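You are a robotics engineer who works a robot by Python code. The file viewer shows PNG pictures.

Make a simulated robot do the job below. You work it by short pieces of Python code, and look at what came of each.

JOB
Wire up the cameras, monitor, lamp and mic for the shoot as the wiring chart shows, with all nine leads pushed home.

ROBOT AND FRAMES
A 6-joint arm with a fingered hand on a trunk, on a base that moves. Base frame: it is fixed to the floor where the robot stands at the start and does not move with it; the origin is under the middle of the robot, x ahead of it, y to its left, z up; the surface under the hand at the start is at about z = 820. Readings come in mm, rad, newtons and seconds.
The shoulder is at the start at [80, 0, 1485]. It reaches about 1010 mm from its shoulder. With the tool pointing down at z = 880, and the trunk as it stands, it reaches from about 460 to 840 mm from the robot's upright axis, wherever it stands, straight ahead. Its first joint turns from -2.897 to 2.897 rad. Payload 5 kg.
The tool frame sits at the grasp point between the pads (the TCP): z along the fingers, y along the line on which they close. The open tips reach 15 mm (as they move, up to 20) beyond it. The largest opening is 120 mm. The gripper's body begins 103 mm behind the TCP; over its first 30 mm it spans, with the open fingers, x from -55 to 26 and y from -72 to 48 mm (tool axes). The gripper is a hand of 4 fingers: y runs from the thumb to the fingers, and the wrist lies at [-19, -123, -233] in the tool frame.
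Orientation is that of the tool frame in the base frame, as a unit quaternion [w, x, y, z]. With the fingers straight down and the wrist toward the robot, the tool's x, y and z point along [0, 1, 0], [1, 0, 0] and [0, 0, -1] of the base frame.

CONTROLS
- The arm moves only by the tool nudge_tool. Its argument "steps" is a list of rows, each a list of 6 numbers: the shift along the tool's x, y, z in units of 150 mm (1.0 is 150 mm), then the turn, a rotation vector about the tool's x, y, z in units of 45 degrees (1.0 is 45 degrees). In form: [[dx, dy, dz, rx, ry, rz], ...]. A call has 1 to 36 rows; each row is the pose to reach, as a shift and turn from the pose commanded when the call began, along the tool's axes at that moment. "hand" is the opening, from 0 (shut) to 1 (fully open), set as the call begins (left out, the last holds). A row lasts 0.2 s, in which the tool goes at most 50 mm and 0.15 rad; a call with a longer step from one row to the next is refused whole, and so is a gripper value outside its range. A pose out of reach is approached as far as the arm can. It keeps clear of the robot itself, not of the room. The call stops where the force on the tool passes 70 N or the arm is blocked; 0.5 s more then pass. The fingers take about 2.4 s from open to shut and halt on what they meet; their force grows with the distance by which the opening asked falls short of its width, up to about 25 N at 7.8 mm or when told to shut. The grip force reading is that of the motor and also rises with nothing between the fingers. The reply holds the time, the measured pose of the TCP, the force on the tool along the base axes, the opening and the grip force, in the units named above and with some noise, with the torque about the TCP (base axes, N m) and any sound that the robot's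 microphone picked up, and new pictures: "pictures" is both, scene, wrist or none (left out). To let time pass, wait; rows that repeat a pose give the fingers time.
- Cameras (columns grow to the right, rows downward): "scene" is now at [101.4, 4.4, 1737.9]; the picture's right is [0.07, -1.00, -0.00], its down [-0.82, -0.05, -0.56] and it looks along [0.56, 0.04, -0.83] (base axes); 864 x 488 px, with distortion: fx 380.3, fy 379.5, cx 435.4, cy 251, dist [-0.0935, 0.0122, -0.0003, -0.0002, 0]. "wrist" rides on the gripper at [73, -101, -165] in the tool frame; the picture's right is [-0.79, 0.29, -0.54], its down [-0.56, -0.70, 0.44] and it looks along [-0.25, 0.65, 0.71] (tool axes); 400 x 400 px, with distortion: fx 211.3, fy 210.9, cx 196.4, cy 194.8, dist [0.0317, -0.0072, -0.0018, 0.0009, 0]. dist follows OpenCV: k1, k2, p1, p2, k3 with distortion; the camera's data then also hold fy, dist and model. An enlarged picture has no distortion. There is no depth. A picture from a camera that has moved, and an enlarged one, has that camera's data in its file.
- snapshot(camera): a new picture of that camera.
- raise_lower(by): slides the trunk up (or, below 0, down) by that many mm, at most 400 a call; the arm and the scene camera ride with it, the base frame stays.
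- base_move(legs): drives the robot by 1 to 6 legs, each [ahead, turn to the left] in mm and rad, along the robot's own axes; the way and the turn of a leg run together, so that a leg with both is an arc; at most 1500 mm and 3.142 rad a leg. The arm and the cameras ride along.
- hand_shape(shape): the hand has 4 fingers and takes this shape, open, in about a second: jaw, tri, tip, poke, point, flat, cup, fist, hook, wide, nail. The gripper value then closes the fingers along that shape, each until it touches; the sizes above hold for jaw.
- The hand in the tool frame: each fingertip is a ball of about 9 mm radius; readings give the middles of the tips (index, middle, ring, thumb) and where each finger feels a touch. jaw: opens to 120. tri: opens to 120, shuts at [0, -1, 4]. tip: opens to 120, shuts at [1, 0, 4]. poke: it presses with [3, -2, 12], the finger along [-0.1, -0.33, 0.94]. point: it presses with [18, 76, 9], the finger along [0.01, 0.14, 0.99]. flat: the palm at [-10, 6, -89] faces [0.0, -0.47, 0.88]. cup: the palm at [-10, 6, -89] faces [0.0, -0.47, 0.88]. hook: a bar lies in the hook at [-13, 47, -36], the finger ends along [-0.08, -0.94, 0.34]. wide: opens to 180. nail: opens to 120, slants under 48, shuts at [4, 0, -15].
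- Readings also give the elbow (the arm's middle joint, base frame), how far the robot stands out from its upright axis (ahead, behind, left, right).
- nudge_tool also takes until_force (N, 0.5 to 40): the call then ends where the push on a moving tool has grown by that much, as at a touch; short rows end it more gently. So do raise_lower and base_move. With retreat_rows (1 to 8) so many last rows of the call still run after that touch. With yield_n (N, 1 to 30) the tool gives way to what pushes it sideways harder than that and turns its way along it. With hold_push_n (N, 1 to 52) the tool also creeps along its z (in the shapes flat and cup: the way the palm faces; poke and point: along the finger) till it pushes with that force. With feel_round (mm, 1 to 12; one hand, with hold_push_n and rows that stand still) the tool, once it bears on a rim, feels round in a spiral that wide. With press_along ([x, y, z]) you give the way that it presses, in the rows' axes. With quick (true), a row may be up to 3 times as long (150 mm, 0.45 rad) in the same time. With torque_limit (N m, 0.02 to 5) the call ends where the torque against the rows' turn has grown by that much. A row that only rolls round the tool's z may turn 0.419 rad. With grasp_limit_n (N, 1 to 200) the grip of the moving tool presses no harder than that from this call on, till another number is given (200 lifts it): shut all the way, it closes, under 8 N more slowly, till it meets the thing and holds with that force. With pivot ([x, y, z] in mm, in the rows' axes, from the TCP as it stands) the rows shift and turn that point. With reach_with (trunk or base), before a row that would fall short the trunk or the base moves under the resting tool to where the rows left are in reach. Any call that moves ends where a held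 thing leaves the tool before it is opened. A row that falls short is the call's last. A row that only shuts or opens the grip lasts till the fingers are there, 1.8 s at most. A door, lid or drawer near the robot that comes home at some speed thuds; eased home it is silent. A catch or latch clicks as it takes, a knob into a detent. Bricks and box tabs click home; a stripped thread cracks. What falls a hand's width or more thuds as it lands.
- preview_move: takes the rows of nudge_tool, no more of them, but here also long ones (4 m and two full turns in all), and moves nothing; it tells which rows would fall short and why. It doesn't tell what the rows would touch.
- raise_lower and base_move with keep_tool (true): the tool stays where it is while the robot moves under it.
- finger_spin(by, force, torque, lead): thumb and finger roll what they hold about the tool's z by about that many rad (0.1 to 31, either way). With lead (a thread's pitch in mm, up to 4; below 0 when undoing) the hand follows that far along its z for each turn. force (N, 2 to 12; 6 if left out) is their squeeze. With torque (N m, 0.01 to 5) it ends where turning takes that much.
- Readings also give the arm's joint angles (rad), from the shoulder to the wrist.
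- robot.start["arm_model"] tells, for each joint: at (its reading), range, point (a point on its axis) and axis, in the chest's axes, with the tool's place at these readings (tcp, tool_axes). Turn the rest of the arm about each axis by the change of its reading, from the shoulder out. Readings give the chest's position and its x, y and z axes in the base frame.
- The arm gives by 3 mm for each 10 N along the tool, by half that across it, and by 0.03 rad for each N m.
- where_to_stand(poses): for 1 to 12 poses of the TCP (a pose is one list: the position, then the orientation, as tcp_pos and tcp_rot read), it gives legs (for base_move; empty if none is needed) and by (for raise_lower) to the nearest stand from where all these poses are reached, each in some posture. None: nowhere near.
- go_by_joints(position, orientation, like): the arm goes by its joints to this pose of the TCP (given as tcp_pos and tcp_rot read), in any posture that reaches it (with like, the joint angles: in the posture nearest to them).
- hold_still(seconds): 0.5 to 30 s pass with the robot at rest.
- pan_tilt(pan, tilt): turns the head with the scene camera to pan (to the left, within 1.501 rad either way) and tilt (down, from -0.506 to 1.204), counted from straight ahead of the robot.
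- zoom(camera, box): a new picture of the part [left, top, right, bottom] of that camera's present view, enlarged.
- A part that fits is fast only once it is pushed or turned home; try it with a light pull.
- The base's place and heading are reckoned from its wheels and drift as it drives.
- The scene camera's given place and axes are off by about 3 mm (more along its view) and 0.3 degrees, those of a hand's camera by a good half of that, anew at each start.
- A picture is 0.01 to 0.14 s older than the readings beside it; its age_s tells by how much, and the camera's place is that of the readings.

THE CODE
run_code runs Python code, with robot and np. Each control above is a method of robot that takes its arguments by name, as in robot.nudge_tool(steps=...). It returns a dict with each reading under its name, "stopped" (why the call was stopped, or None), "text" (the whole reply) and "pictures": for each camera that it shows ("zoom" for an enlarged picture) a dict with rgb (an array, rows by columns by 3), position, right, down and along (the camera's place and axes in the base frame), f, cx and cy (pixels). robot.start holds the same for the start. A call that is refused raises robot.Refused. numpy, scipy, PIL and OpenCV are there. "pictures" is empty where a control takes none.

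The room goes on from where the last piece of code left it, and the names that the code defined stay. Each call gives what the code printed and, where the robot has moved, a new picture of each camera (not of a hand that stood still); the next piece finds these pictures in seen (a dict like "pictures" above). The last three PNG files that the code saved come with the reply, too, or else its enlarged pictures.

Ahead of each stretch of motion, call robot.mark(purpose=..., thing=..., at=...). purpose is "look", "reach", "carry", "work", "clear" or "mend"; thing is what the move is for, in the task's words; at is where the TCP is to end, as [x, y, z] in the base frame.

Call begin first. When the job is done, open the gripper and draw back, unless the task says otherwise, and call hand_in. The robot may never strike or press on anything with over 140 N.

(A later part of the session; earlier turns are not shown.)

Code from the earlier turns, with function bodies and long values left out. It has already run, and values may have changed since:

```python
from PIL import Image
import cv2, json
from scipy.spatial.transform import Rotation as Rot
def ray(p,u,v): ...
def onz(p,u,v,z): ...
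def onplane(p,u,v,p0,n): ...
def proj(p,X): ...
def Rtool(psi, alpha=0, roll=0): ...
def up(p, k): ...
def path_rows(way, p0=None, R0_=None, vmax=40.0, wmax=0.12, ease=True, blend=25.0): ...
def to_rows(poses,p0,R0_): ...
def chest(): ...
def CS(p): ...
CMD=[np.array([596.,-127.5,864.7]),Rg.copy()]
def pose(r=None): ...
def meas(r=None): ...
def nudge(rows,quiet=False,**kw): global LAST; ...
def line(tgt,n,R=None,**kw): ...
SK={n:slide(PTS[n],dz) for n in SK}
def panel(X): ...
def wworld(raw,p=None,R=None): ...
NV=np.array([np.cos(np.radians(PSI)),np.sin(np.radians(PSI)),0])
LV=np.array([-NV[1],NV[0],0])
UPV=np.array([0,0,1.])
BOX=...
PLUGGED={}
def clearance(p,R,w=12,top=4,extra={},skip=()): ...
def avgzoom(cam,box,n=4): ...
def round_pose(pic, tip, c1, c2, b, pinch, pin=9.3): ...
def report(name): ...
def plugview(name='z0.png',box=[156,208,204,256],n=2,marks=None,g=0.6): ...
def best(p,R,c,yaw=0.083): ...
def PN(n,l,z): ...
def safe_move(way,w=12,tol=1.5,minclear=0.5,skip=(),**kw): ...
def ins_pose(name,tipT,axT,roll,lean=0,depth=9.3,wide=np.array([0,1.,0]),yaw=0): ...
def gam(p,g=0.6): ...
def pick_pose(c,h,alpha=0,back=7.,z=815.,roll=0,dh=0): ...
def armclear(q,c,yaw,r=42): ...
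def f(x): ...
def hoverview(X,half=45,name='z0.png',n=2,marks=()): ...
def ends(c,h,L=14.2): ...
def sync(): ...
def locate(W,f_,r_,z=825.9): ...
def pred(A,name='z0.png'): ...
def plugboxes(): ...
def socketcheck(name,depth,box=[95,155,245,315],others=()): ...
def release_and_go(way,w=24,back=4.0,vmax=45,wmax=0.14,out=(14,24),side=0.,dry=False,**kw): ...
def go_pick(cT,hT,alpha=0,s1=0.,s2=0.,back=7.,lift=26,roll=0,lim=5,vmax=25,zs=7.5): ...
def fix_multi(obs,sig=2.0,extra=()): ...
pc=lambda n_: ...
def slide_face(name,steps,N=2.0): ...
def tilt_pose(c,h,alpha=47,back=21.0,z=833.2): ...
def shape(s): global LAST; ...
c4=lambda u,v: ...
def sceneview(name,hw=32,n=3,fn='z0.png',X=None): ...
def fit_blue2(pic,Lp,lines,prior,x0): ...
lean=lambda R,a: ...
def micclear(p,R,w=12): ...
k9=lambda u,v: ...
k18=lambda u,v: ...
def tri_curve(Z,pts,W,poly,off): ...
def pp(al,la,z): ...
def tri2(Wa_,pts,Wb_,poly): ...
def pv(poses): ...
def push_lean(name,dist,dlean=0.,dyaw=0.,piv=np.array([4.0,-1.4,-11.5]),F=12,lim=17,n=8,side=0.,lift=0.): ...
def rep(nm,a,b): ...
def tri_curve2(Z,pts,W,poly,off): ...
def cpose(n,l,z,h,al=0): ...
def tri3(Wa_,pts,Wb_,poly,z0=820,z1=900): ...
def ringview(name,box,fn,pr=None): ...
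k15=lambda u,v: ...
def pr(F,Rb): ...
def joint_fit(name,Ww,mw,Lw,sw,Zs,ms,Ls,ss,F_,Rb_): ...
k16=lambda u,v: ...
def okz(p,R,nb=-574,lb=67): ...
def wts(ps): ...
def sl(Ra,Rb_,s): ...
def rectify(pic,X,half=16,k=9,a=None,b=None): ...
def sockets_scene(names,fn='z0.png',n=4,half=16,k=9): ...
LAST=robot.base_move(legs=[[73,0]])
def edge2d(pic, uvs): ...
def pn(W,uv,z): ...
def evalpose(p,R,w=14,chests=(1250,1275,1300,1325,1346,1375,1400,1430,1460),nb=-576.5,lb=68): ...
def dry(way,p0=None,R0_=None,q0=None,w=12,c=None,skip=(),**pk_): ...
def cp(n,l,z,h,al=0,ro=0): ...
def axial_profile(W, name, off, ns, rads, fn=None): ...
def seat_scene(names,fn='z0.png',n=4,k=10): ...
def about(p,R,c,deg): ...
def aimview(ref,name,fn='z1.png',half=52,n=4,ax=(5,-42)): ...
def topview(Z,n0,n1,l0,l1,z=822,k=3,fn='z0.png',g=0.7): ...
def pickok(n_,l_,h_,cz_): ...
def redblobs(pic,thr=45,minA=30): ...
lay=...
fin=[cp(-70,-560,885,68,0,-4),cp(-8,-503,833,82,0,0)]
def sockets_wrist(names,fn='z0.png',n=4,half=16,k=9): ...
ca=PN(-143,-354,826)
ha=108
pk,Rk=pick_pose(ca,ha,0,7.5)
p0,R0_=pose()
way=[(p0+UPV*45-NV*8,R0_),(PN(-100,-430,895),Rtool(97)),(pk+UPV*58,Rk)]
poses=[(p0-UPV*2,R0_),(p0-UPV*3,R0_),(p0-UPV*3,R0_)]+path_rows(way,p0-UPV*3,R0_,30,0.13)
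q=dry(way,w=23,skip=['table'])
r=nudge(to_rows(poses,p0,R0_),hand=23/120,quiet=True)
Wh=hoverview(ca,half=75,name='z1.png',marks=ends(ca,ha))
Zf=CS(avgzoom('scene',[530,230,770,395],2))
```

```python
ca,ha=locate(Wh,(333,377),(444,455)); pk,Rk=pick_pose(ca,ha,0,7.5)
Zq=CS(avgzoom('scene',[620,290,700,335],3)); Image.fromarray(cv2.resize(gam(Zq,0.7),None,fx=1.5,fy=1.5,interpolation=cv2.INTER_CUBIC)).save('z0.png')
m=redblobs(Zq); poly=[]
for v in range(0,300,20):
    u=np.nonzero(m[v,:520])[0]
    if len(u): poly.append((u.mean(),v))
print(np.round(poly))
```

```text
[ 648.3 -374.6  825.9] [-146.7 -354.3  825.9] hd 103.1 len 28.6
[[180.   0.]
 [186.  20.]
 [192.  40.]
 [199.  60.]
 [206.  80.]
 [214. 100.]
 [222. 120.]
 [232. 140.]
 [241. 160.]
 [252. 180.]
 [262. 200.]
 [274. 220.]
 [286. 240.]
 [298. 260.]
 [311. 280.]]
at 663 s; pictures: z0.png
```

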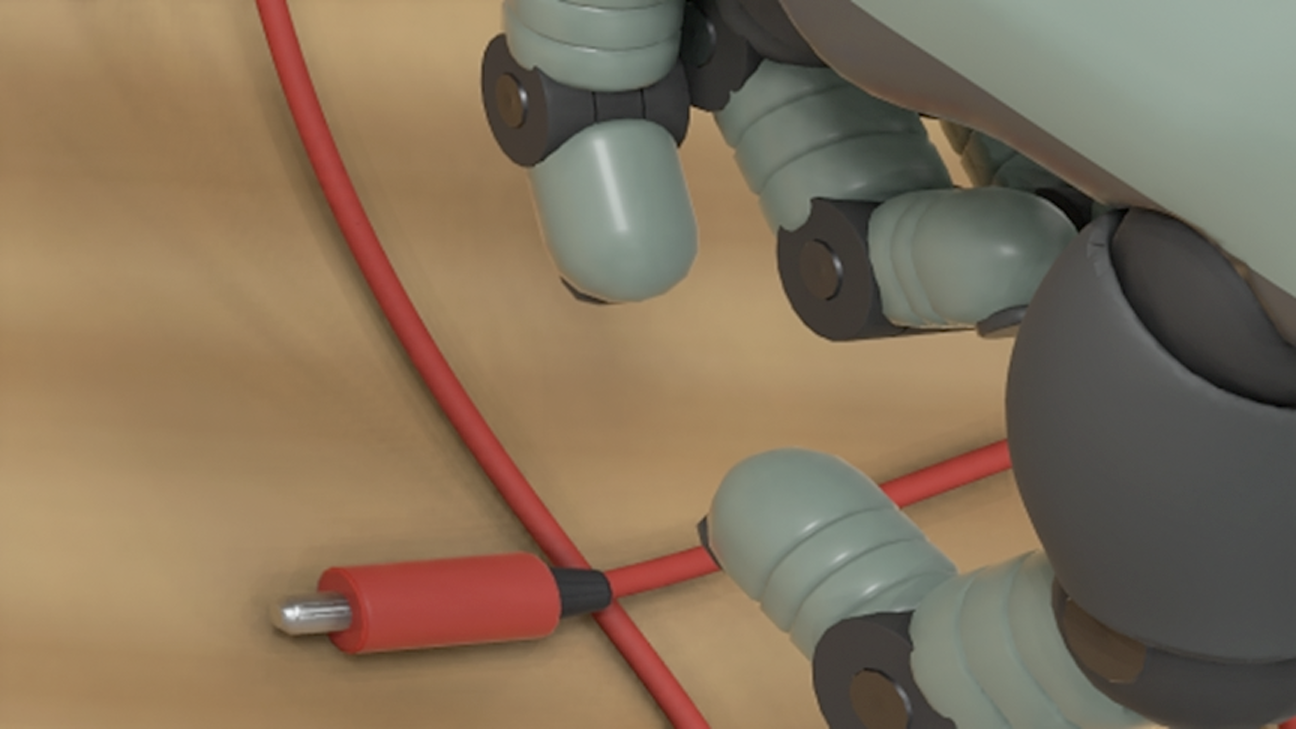

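```python
poly=[k15(*uv) for uv in [(270,0),(290,70),(325,160),(365,245),(410,330),(460,410),(520,495),(570,565),(620,625),(690,720)]]
pts=[(480,440),(486,410),(495,360),(506,310),(522,250),(545,185)]
for uv,(d_,X) in zip(pts,tri3(Wh,pts,Zq,poly,815,860)): print(uv,round(d_,1),panel(X).round(1),(Rk.T@(X-pk)).round(1),(Rk.T@(onz(Wh,*uv,822.5)-pk)).round(1))
```

```text
(480, 440) 0.0 [-137.2 -372.6  827.2] [ -8.4   5.8 -12.2] [-10.    8.2  -7.5]
(486, 410) 0.0 [-131.3 -369.8  827.8] [ -6.5  12.  -12.8] [-8.2 14.9 -7.5]
(495, 360) 0.1 [-122.  -364.5  829.8] [ -2.5  22.  -14.8] [-4.8 26.3 -7.5]
(506, 310) 0.0 [-111.9 -359.4  831.8] [  1.1  32.8 -16.8] [-1.7 38.8 -7.5]
(522, 250) 0.2 [ -99.9 -353.2  836. ] [  5.5  45.4 -21. ] [ 1.7 55.3 -7.5]
(545, 185) 0.2 [ -85.  -347.2  840.5] [  9.3  61.  -25.5] [ 4.4 75.8 -7.5]
at 663 s; pictures: none, as the robot has not moved
```

```python
Wq=wworld(up(avgzoom('wrist',[175,300,245,370],2),2)); Image.fromarray(gam(Wq,0.7)).save('z0.png')
W_=wworld(robot.snapshot(camera='wrist')['pictures']['wrist']); cb,hb=locate(W_,(196,323),(213,343))
pk,Rk=pick_pose(cb,hb,0,7.0)
robot.mark(purpose='reach',thing='red lead, first plug',at=[float(v) for v in pk])
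r=safe_move([(pk+UPV*46,Rk)],w=23,vmax=30,quiet=True,skip=['table']); sync()
Wh=hoverview(cb,half=60,name='z1.png',marks=ends(cb,hb))
```

```text
[ 623.  -466.6  825.9] [-179.7 -443.7  825.9] hd 88.0 len 26.8
ik err 0.0 q end [ 1.22  0.54  1.51  0.57 -1.7  -0.93] clear (75.2, 'index', 'relief V12')
sync preview [ 623.9 -477.2  861.1] meas [ 624.3 -477.9  861.4] dR [ 0.15  0.14 -0.04]
mark [275.5 326.9]
mark [325.3 357.1]
mark [471.1 445.7]
mark [515.5 472.7]
at 664 s; pictures: scene, wrist, z0.png, z1.png
```

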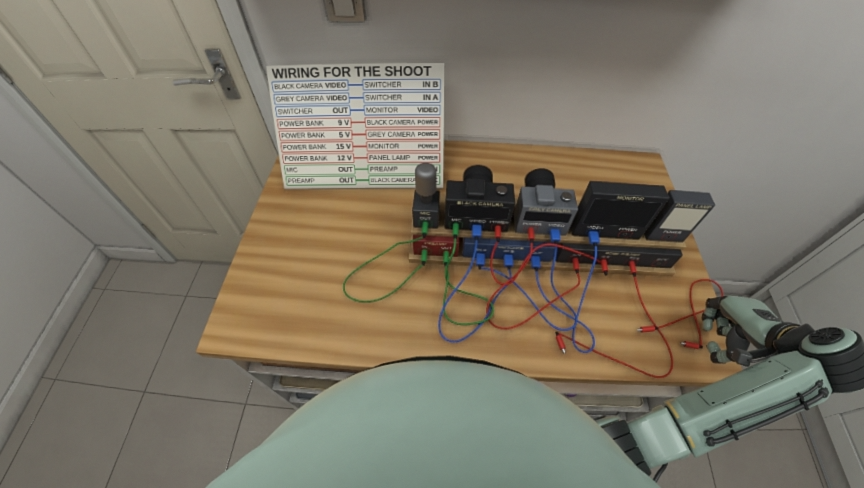

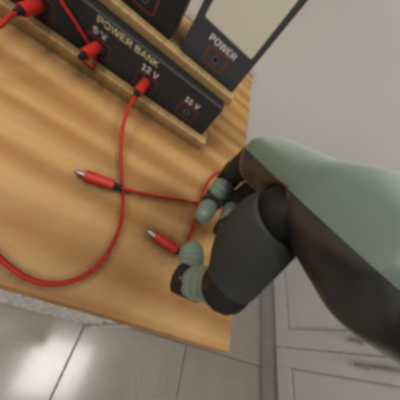

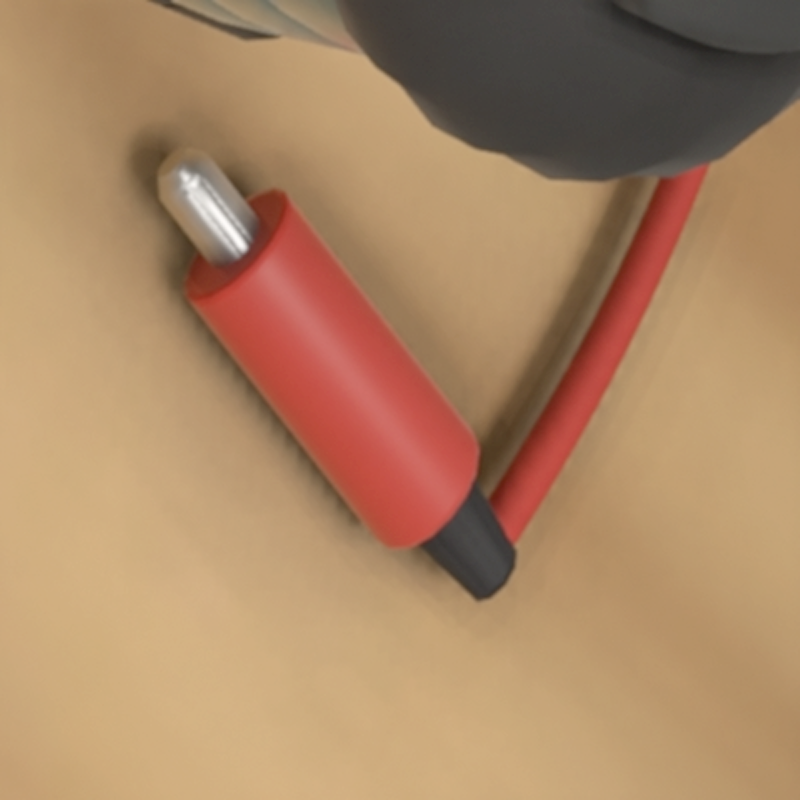

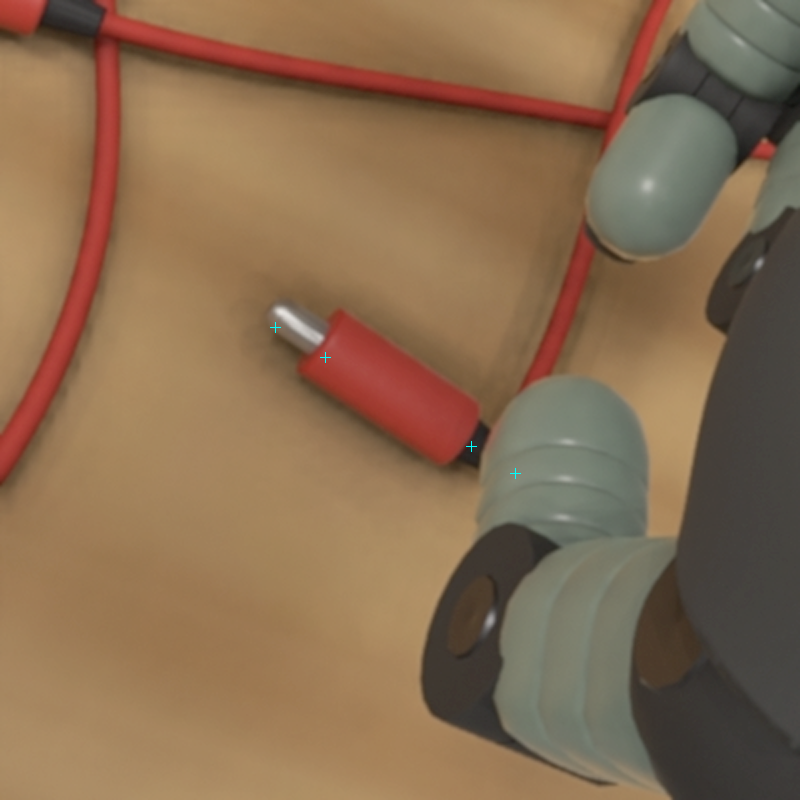

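```python
cb,hb=locate(Wh,(320,341),(462,433))
r=go_pick(cb,hb,0,1.5,2.0,back=7.2,lift=26)
P=plugview()
```

```text
[ 624.6 -464.5  825.9] [-178.  -441.8  825.9] hd 86.4 len 28.1
near None [0.1, -0.4, -0.7] None
down z 813.8 [0.6, -0.4, 2.1] [[9.5, 14.5, -6.0], None, None, None] stopped in row 5: th
shut: w 8.8 ff 4.9 touch [[7.8, 7.6, -12.2], None, None, [3.1, -7.0, -15.0]] z 813.1
lift: w 5.7 ff 5.0 touch [[5.1, 4.5, -13.0], None, None, [3.0, -7.0, -12.3]] tips [5.0, 11.2, -15.1] [2.8, -15.0, -15.3] stop None
at 669 s; pictures: scene, wrist, z0.png
```

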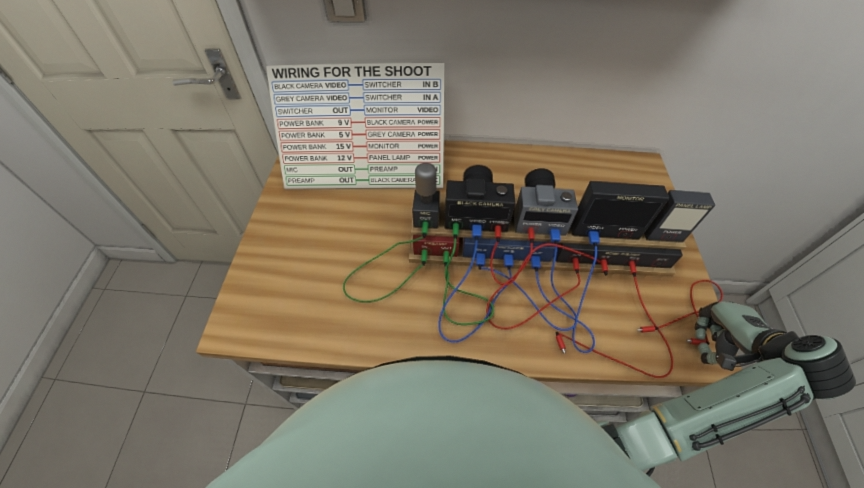

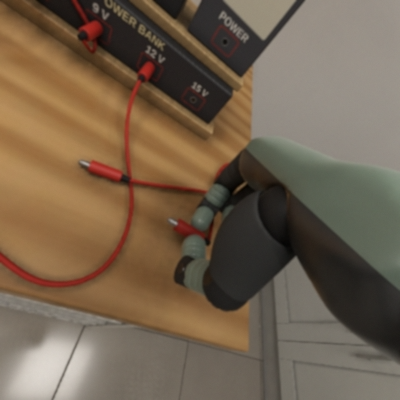

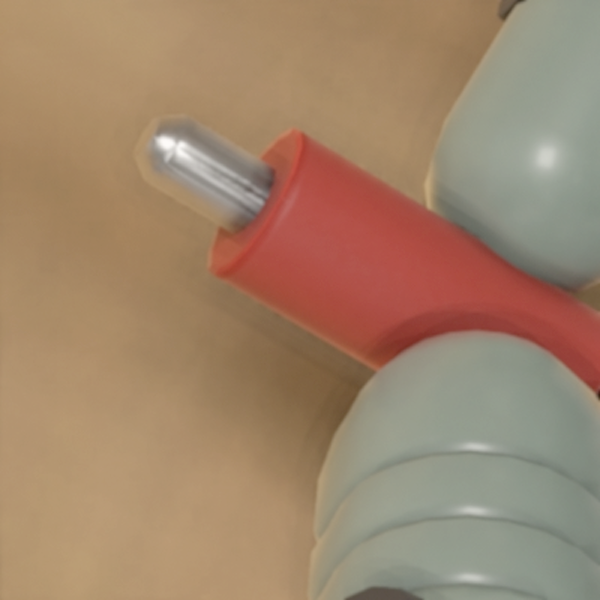

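```python
tipT,axT=round_pose(P,(145,138),(301,130),(214,276),21,(3.9,-2.0,-12.2),9.3)
for ro in (15,20,25,30,35):
  for le in (3,7,11):
    p_,R_=ins_pose('V15',tipT,axT,ro,le,depth=11); q,e=best(p_,R_,chest()[0]); q2,e2=best(p_-NV*30,R_,chest()[0]); print(ro,le,round(e,1),round(e2,1),q[3].round(2),q2[5].round(2),clearance(p_,R_,12,3),armclear(q,chest()[0],0.083))
```

```text
face [ 24.457  -2.658 -11.704] tip [ 33.75   -2.952 -11.482] yaw -1.8 pitch 1.4 dia 12.01 grip behind face 20.6 miss 0.0 tip px [147.705 138.684]
15 3 0.0 0.0 1.34 -1.71 [(-10.7, 'cam', 'MON'), (1.7, 'cam', 'LAMP'), (7.7, 'index', 'base')] (57, 'MON')
15 7 0.0 0.0 1.39 -1.67 [(-9.4, 'cam', 'MON'), (3.0, 'cam', 'LAMP'), (5.9, 'index', 'base')] (69, 'MON')
15 11 0.0 0.0 1.43 -1.63 [(-3.9, 'cam', 'MON'), (4.0, 'index', 'base'), (5.8, 'cam', 'LAMP')] (81, 'MON')
20 3 0.0 0.0 1.27 -1.75 [(1.2, 'cam', 'LAMP'), (5.8, 'cam', 'MON'), (5.8, 'index', 'base')] (63, 'MON')
20 7 0.0 0.0 1.33 -1.71 [(2.9, 'cam', 'LAMP'), (4.0, 'index', 'base'), (6.5, 'cam', 'MON')] (74, 'MON')
20 11 0.0 0.0 1.37 -1.67 [(2.1, 'index', 'base'), (6.3, 'cam', 'LAMP'), (8.0, 'index', 'low')] (85, 'MON')
25 3 0.0 0.0 1.2 -1.78 [(3.7, 'index', 'base'), (4.3, 'cam', 'LAMP'), (8.6, 'index', 'low')] (67, 'LAMP')
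25 7 0.0 0.0 1.25 -1.75 [(1.8, 'index', 'base'), (5.9, 'cam', 'LAMP'), (8.3, 'index', 'low')] (78, 'LAMP')
25 11 0.0 0.0 1.3 -1.71 [(0.0, 'index', 'base'), (7.8, 'index', 'low'), (9.2, 'cam', 'LAMP')] (89, 'LAMP')
30 3 0.0 0.0 1.11 -1.81 [(1.8, 'index', 'base'), (5.8, 'cam', 'LAMP'), (8.5, 'index', 'low')] (68, 'LAMP')
30 7 0.0 0.0 1.17 -1.78 [(0.0, 'index', 'base'), (7.5, 'cam', 'LAMP'), (8.1, 'index', 'low')] (78, 'LAMP')
30 11 0.0 0.0 1.21 -1.74 [(-1.6, 'index', 'base'), (7.6, 'index', 'low'), (10.7, 'cam', 'LAMP')] (89, 'LAMP')
35 3 0.0 0.0 1.01 -1.83 [(0.4, 'index', 'base'), (5.9, 'cam', 'LAMP'), (8.5, 'index', 'low')] (67, 'LAMP')
35 7 0.0 0.0 1.07 -1.8 [(-1.2, 'index', 'base'), (7.6, 'cam', 'LAMP'), (8.0, 'index', 'low')] (77, 'LAMP')
35 11 0.0 0.0 1.12 -1.77 [(-2.6, 'index', 'base'), (7.4, 'index', 'low'), (9.7, 'index', 'table')] (88, 'LAMP')
at 669 s; pictures: none, as the robot has not moved
```

```python
p,R=pose(); Cc=p+R@np.array([73,-101,-165])
S0=CS(robot.snapshot(camera='scene')['pictures']['scene']); u,v=proj(S0,Cc); print(u,v)
Zc=CS(avgzoom('scene',[u-40,v-25,u+49,v+25],3)); img=cv2.resize(gam(Zc,0.55),None,fx=1.5,fy=1.5,interpolation=cv2.INTER_CUBIC)
cr,cd,ca_=np.array([-0.79,0.29,-0.54]),np.array([-0.56,-0.70,0.44]),np.array([-0.25,0.65,0.71])
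def cube(h,d0,d1): return [np.array([73,-101,-165])+a*h*cr+b*h*cd-d*ca_ for d in (d0,d1) for a,b in ((1,1),(1,-1),(-1,-1),(-1,1))]
V=[(proj(Zc,p+R@x)+0.5)*1.5 for x in cube(12,2,24)]
for i,j in [(0,1),(1,2),(2,3),(3,0),(4,5),(5,6),(6,7),(7,4),(0,4),(1,5),(2,6),(3,7)]: cv2.line(img,tuple(V[i].round().astype(int)),tuple(V[j].round().astype(int)),(255,255,0) if max(i,j)<4 else (0,255,255),1)
Image.fromarray(img).save('z0.png')
Zl=CS(avgzoom('scene',[640,175,740,250],3)); Image.fromarray(cv2.resize(gam(Zl,0.55),None,fx=1.5,fy=1.5,interpolation=cv2.INTER_CUBIC)).save('z1.png')
```

```text
723.8894931201759 357.03598579541745
at 669 s; pictures: z0.png, z1.png
```

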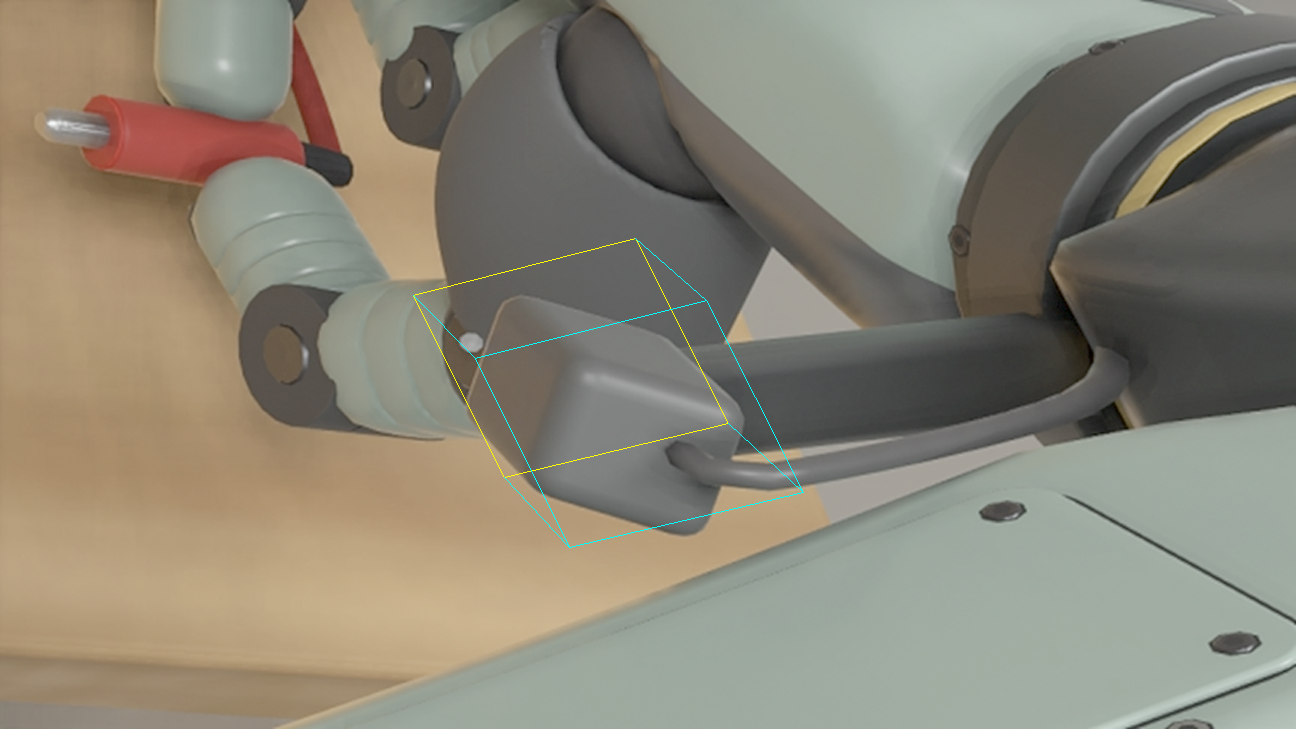

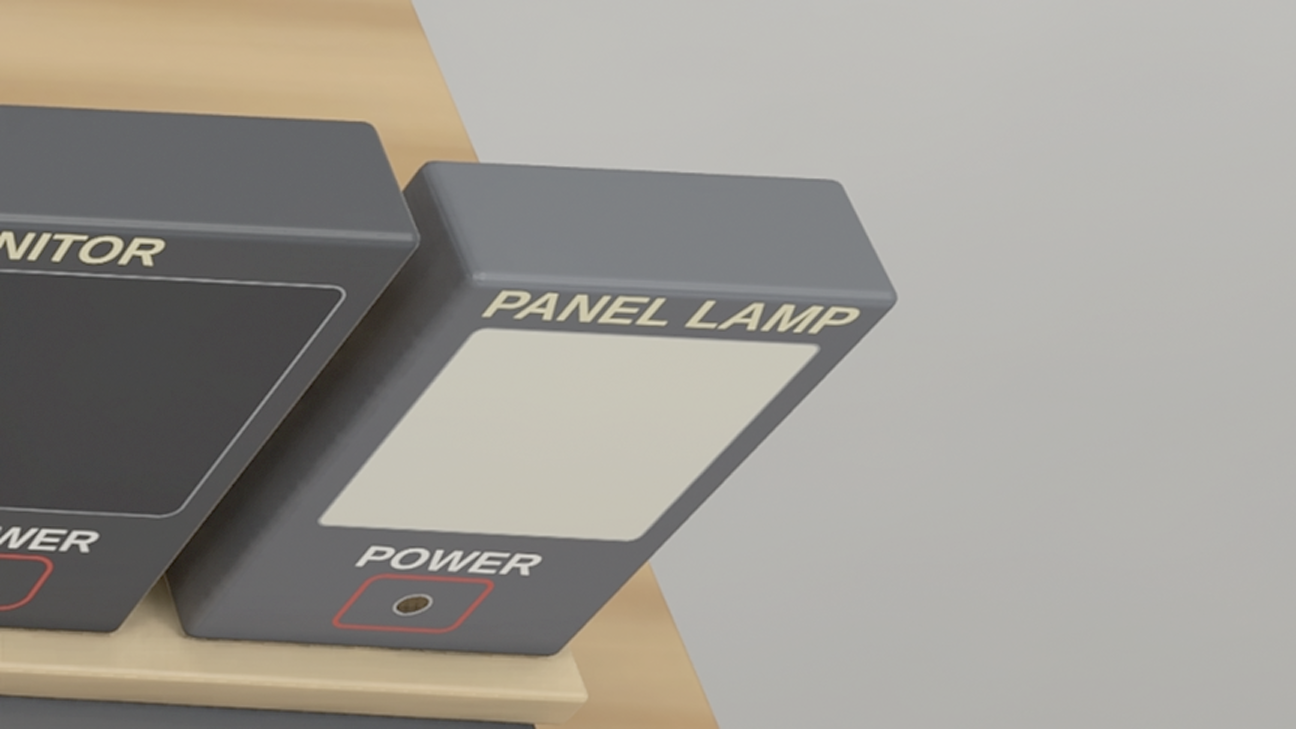

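```python
print([panel(onplane(Zl,*k15(*uv),SK['LAMP'],NV)).round(1) for uv in [(472,281),(896,298),(420,240),(412,604)]], [pn(Zl,k15(*uv),1030) for uv in [(428,161),(838,181)]])
for nm,X,uv in [('tip',tipT,(35,125)),('face',tipT-axT*9.3,(101,132)),('rear',tipT-axT*46.3,(350,168))]:
    Xw=p+R@X; o,d=ray(Zc,*k15(*uv)); v_=Xw-o; e_=-(v_-d*(v_@d)); print(nm,'scene minus model, tool frame',(R.T@e_).round(2))
T_=np.array(LAST['fingertips'])
for i,uv in ((0,(224,70)),(3,(255,218))):
    Xw=p+R@T_[i]; print(i,((proj(Zc,Xw)+0.5)*1.5).round())
```

```text
[array([  25.7, -355.1, 1030.2]), array([  25.7, -438.2, 1031.4]), array([  25.7, -339.1, 1041.2]), array([  25.7, -398. ,  924.5])] [array([  59.4, -356.3, 1030. ]), array([  59.4, -439.6, 1030. ])]
tip scene minus model, tool frame [ 1.02 -1.01  1.16]
face scene minus model, tool frame [ 0.48 -0.65  0.64]
rear scene minus model, tool frame [ 0.03 -0.35  0.2 ]
0 [229.  65.]
3 [277. 221.]
at 669 s; pictures: none, as the robot has not moved
```

```python
BOX['LAMP']=([25.5,-439,907],[60,-355,1031.5])
OFF=LV*1.2+UPV*1.7-NV*0.8
pI,RI=ins_pose('V15',tipT,axT,25.5,4,depth=-14); pI=pI+OFF
way=[(PN(-150,-432,885),Rtool(62,0,3)),(PN(-100,-405,882),Rtool(20,5,16)),(pI-NV*16+UPV*8,lean(RI,2)),(pI,RI)]
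q=dry(way,vmax=26,skip=['table'])
robot.mark(purpose='carry',thing='red lead plug to POWER BANK 15 V',at=[float(v) for v in pI])
r=safe_move(way,vmax=26,hand=0,grasp_limit_n=11,skip=['table'],minclear=4,quiet=True); print(r['stopped'],r['contact_force'],r['touch'],r['fingertips'][0],r['fingertips'][3]); sync()
P=plugview(box=[160,210,200,250],n=4,marks=[tipT,tipT-axT*9.3])
Zs=sceneview('V15',hw=36,n=3,fn='z1.png')
aimview(['V12'],'V15',fn='z2.png')
```

```text
15 rows; err 0.0 q [ 0.84  0.47  1.3  -0.08 -1.81 -0.84] [ 1.2   0.67  1.72  0.52 -1.64  0.75] (10.5, 'cam', 'LAMP') (92, 'LAMP')
ik err 0.0 q end [ 0.84  0.67  1.3  -0.08 -1.78  0.75] clear (10.5, 'cam', 'LAMP')
None [-0.2, -1.0, -0.8] [[4.7, 4.0, -12.8], None, None, [4.1, -7.4, -14.2]] [6.2, 9.7, -14.9] [2.7, -13.7, -17.1]
sync preview [ 749.9 -408.2  844.3] meas [ 750.6 -408.   844.3] dR [ 0.08  0.13 -0.06]
socket px [636.1 362.4] px/mm n,l,z [array([-2.07, -6.29]), array([-7.6 , -0.42]), array([ 3.77, -4.  ])]
V12 down in picture = (l,z) [0.98 0.21]
V15 down in picture = (l,z) [ 0.99 -0.12]
at 672 s; pictures: scene, wrist, z0.png, z1.png, z2.png
```

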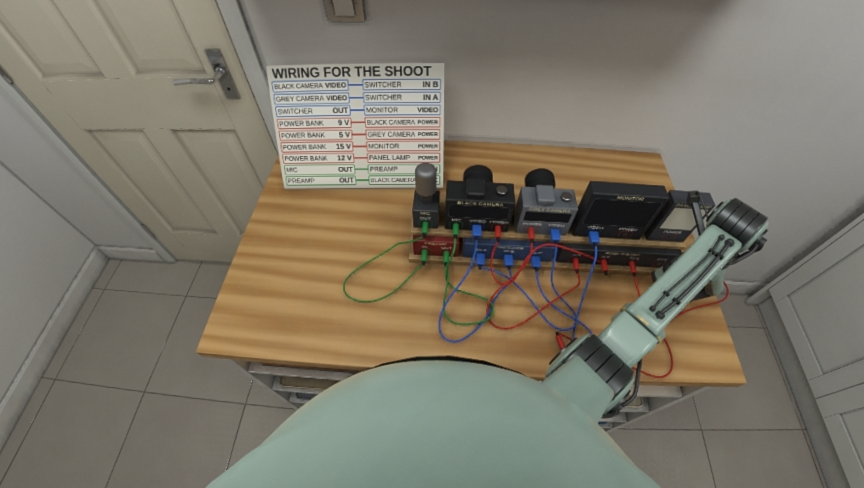

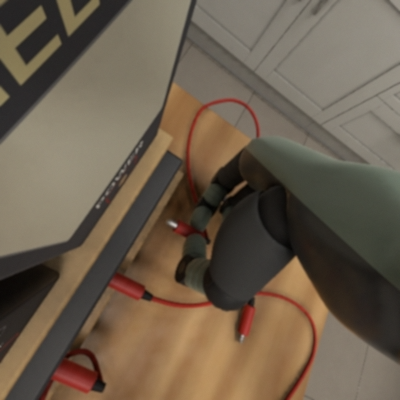

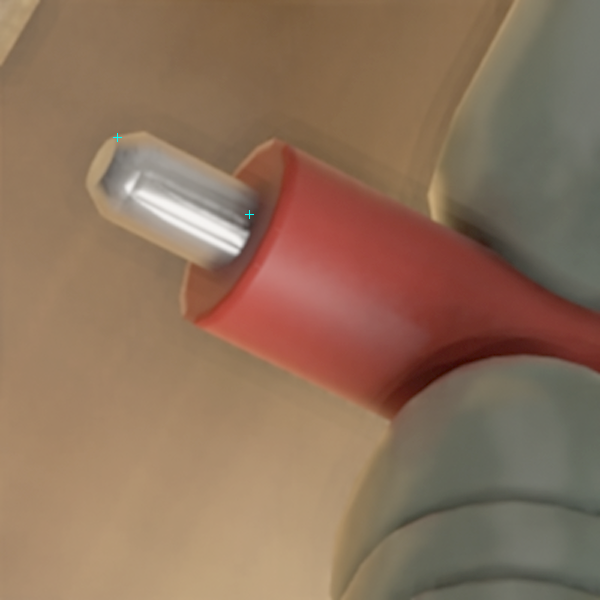

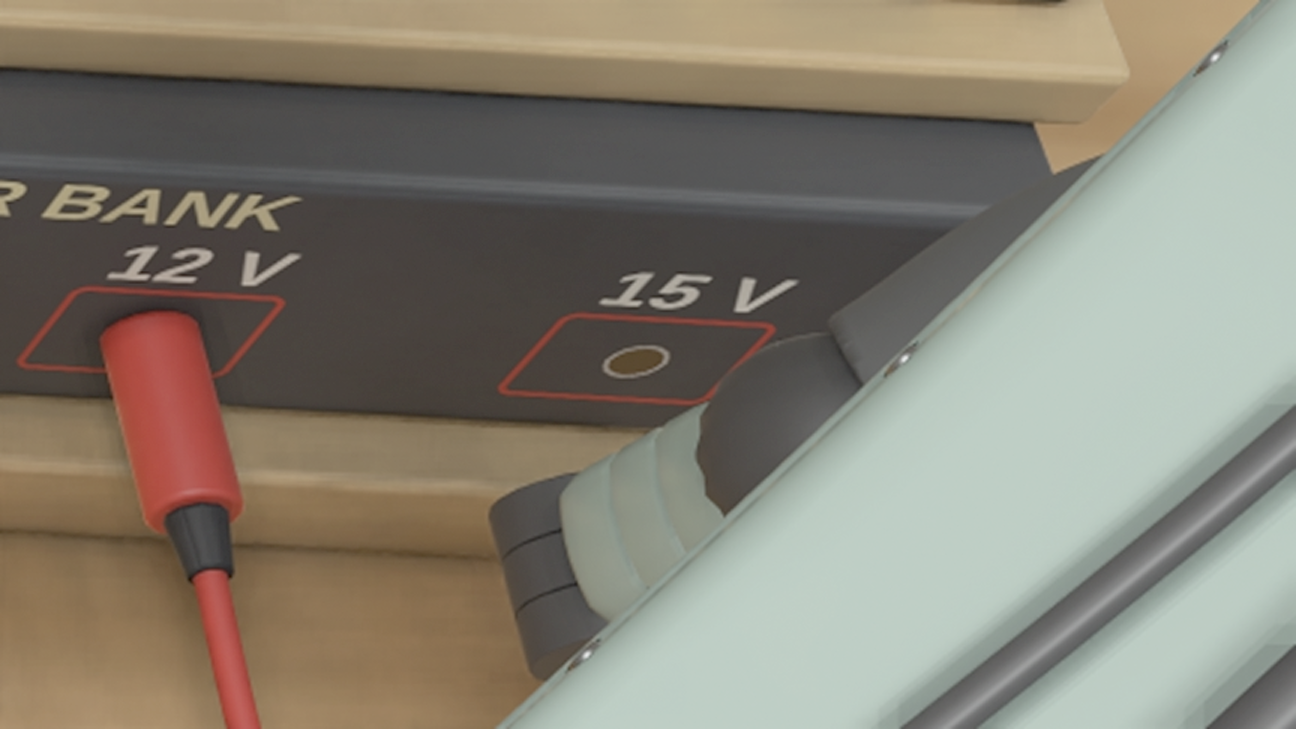

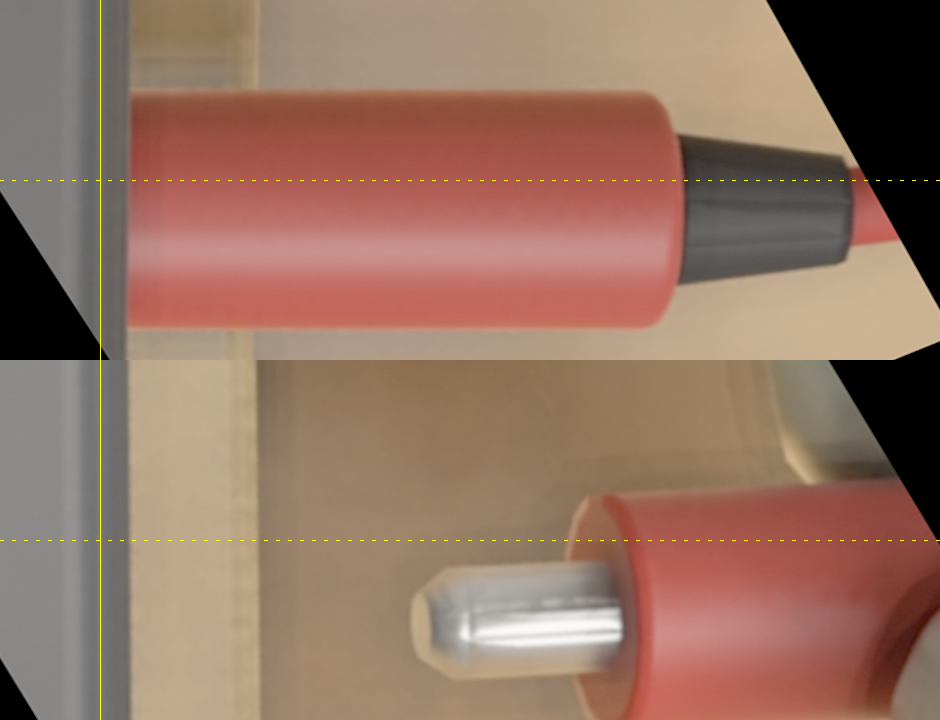

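```python
tipT,axT=round_pose(P,(103,166),(281,139),(189,318),26,(4.2,-1.9,-12.2),9.3)
OFF=LV*1.15+UPV*1.6-NV*0.4
pI,RI=ins_pose('V15',tipT,axT,25.5,3.5,depth=-3); print(np.degrees(Rot.from_matrix(RI@CMD[1].T).as_rotvec()).round(1),clearance(pI,RI,12,3),clearance(pI+NV*14,RI,12,3))
assert clearance(pI,RI,12,1)[0][0]>3
robot.mark(purpose='work',thing='red lead plug into POWER BANK 15 V',at=[float(v) for v in pI+NV*13])
r=line(pI+OFF,4,RI,quiet=True); report('V15'); print(r['touch'],r['fingertips'][0],r['fingertips'][3])
Zs=sceneview('V15',hw=24,n=3,fn='z1.png')
aimview(['V12'],'V15',fn='z2.png')
```

```text
face [ 24.763  -3.778 -11.283] tip [ 34.009  -4.678 -10.838] yaw -5.6 pitch 2.7 dia 11.82 grip behind face 20.7 miss 0.1 tip px [ 97.844 161.12 ]
[-0.   0.8 -4.4] [(5.0, 'cam', 'LAMP'), (16.9, 'index', 'base'), (18.7, 'index', 'table')] [(5.0, 'cam', 'LAMP'), (5.2, 'index', 'base'), (9.0, 'thumb', 'low')]
   tip rel socket: meas [-3.4  1.   1.8] cmd [-3.4  1.2  1.6] F panel [0.2 0.1 0.2]
[[4.8, 3.6, -13.6], None, None, [4.5, -7.9, -13.4]] [6.2, 9.7, -14.9] [2.7, -13.7, -17.1]
socket px [642.3 362.5] px/mm n,l,z [array([-2.51, -7.62]), array([-9.21, -0.51]), array([ 4.57, -4.85])]
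V12 down in picture = (l,z) [0.97 0.24]
V15 down in picture = (l,z) [ 1.   -0.09]
at 674 s; pictures: scene, wrist, z1.png, z2.png
```

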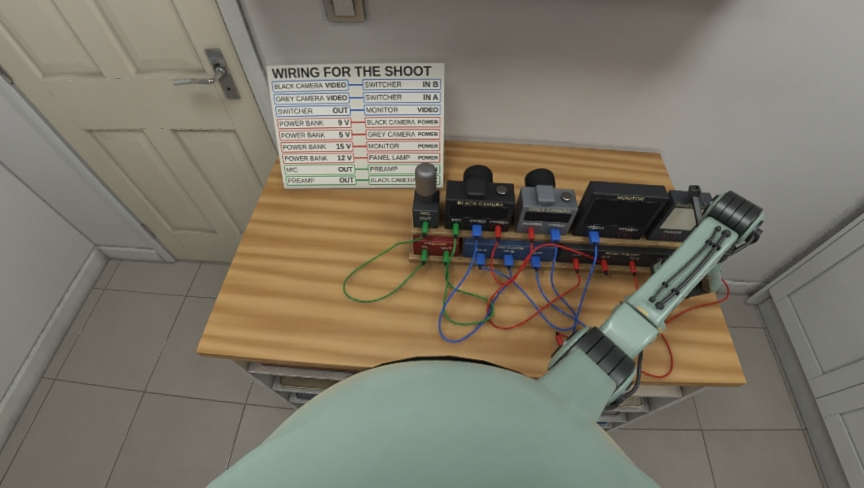

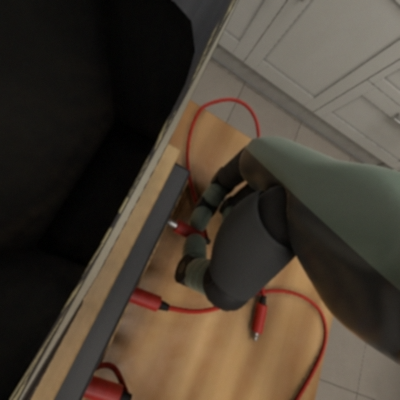

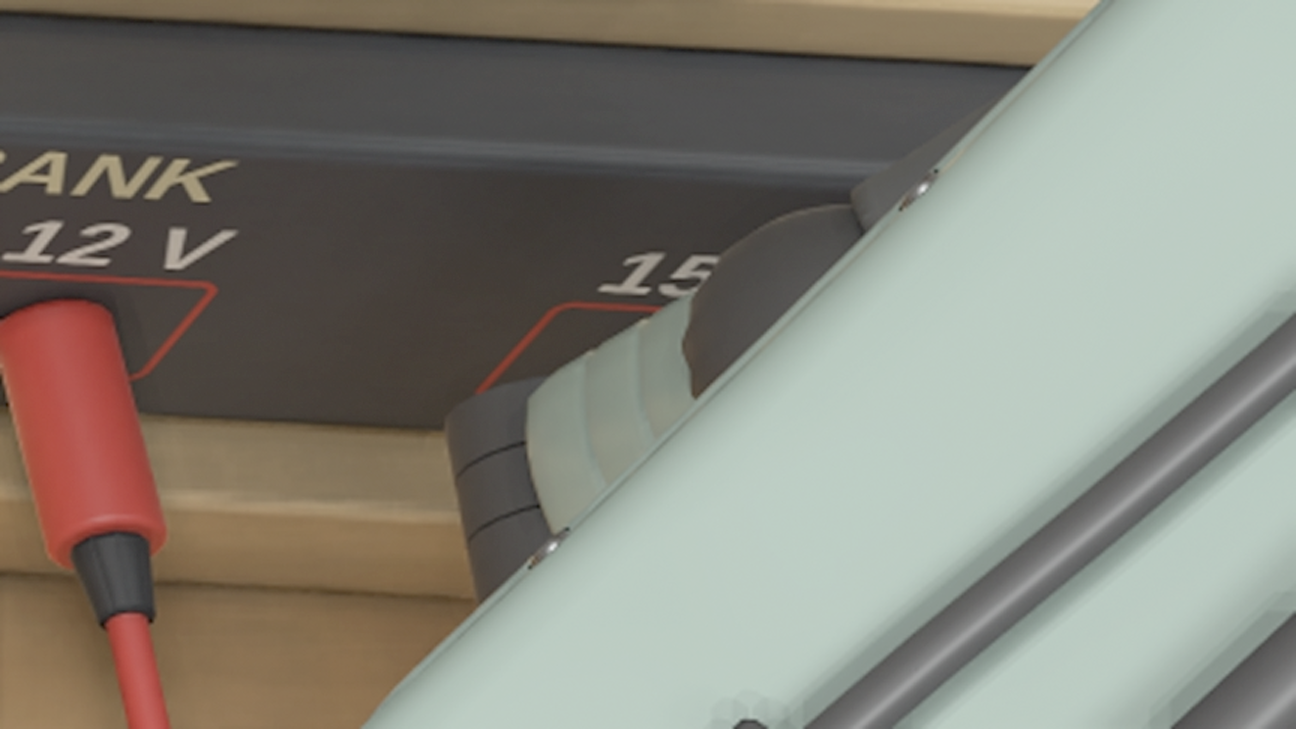

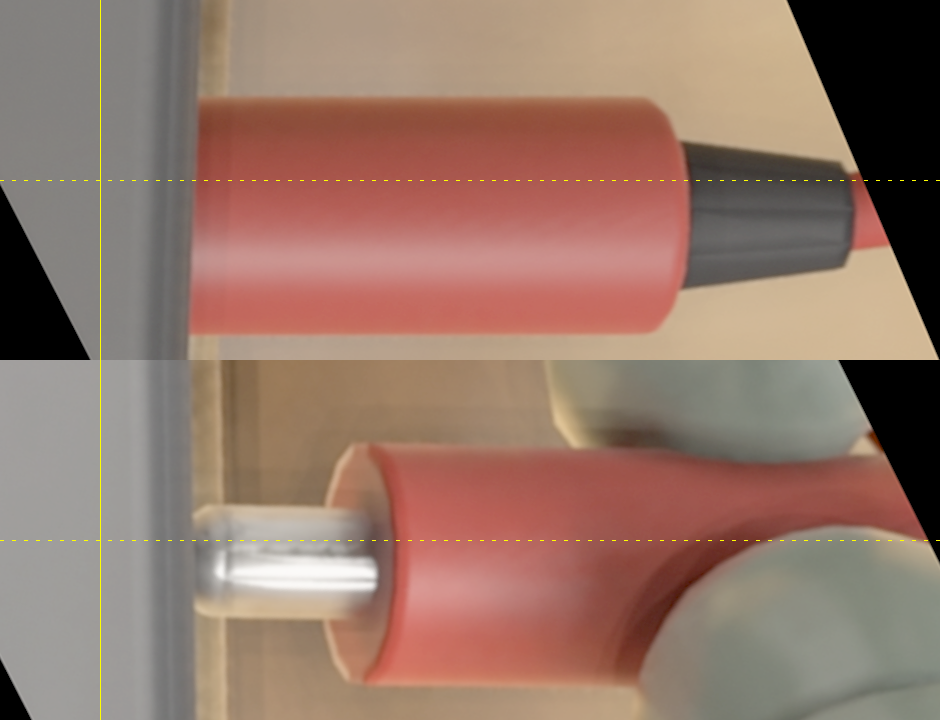

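```python
p0,R0_=pose(); sh=LV*0.2
r=nudge(to_rows([(p0+sh+NV*d_,R0_) for d_ in (1,2.5,4,5.5,7,8.5)],p0,R0_),until_force=2.3,quiet=True); CMD[1]=R0_; print(r['stopped'],r['touch'],r['fingertips'][0],r['fingertips'][3]); report('V15')
P=plugview(box=[160,210,200,250],n=3,marks=[tipT,tipT-axT*9.3])
```

```text
stopped in row 6: the force on the tool changed by as much as was asked; the commanded pose now lies on the row's line, as far along as the tool got [[5.1, 4.3, -12.8], None, None, [3.2, -6.9, -14.4]] [6.2, 9.7, -14.9] [2.7, -13.7, -17.1]
   tip rel socket: meas [1.7 1.4 0.3] cmd [1.8 1.6 0.1] F panel [-0.3 -0.5 -1. ]
at 675 s; pictures: scene, wrist, z0.png
```

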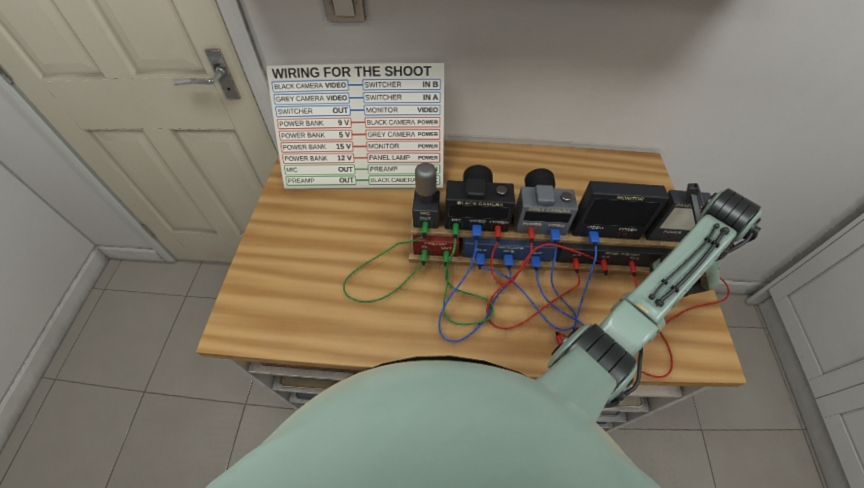

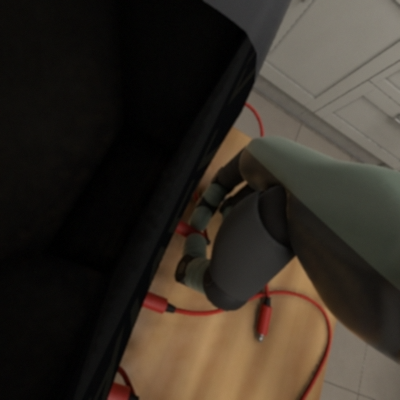

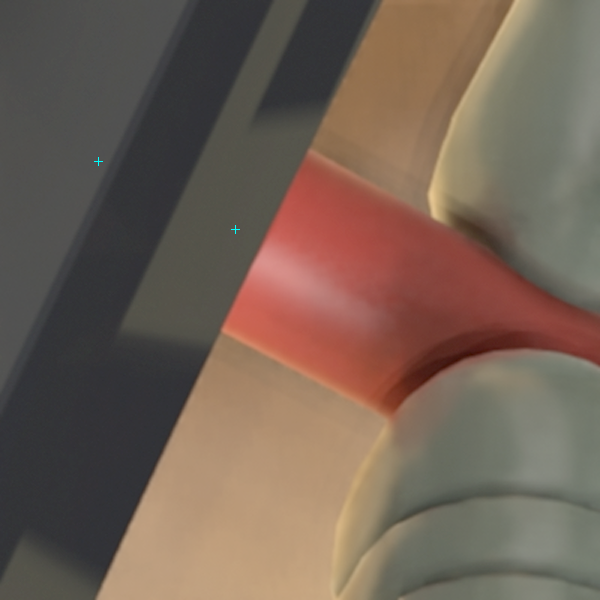

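```python
r=push_lean('V15',12.5,2.0,side=0.2,lift=1.2,lim=17,F=13,n=8)
print([(R_:=meas()[1]) is not None], clearance(meas()[0],meas()[1],12,3))
```

```text
push: stop None | heard ['heard: snap'] w 3.0 ff 17.5 touch [[4.5, 3.4, -11.2], None, None, [1.9, -5.7, -11.8]] T [0.0, -0.08, -0.06] [5.1, 10.1, -14.3] [0.9, -12.7, -16.9]
   tip rel socket: meas [10.6 -1.   3.2] cmd [14.2  1.8  2.3] F panel [-8.7 -1.1 -0.1]
[True] [(6.9, 'index', 'base'), (9.0, 'cam', 'LAMP'), (10.0, 'thumb', 'low')]
at 677 s; pictures: scene, wrist
```

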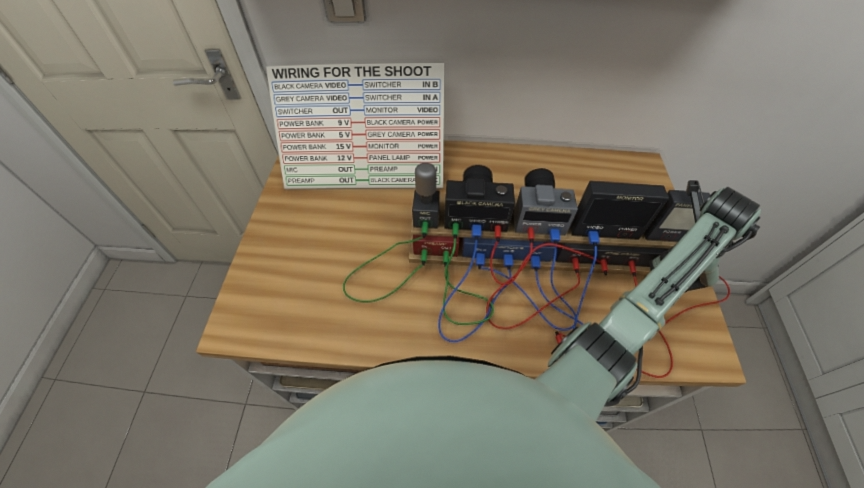

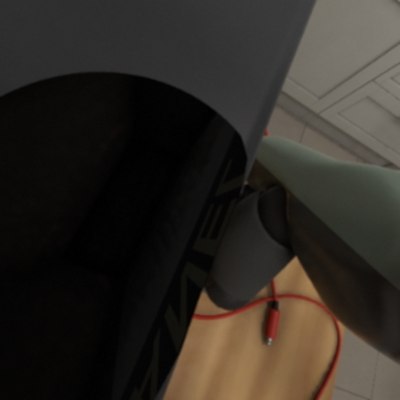

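```python
r=line(CMD[0]+NV*1.6+LV*0.3,2,quiet=True); report('V15'); PLUGGED['V15']='red'
W_=wworld(up(avgzoom('wrist',[225,270,325,370],3),2),meas()[0],meas()[1]); Image.fromarray(gam(W_,0.6)).save('z0.png')
```

```text
tip rel socket: meas [12.2 -0.4  4.3] cmd [15.8  2.1  2.3] F panel [-8.4 -2.5  0. ]
at 678 s; pictures: scene, wrist, z0.png
```

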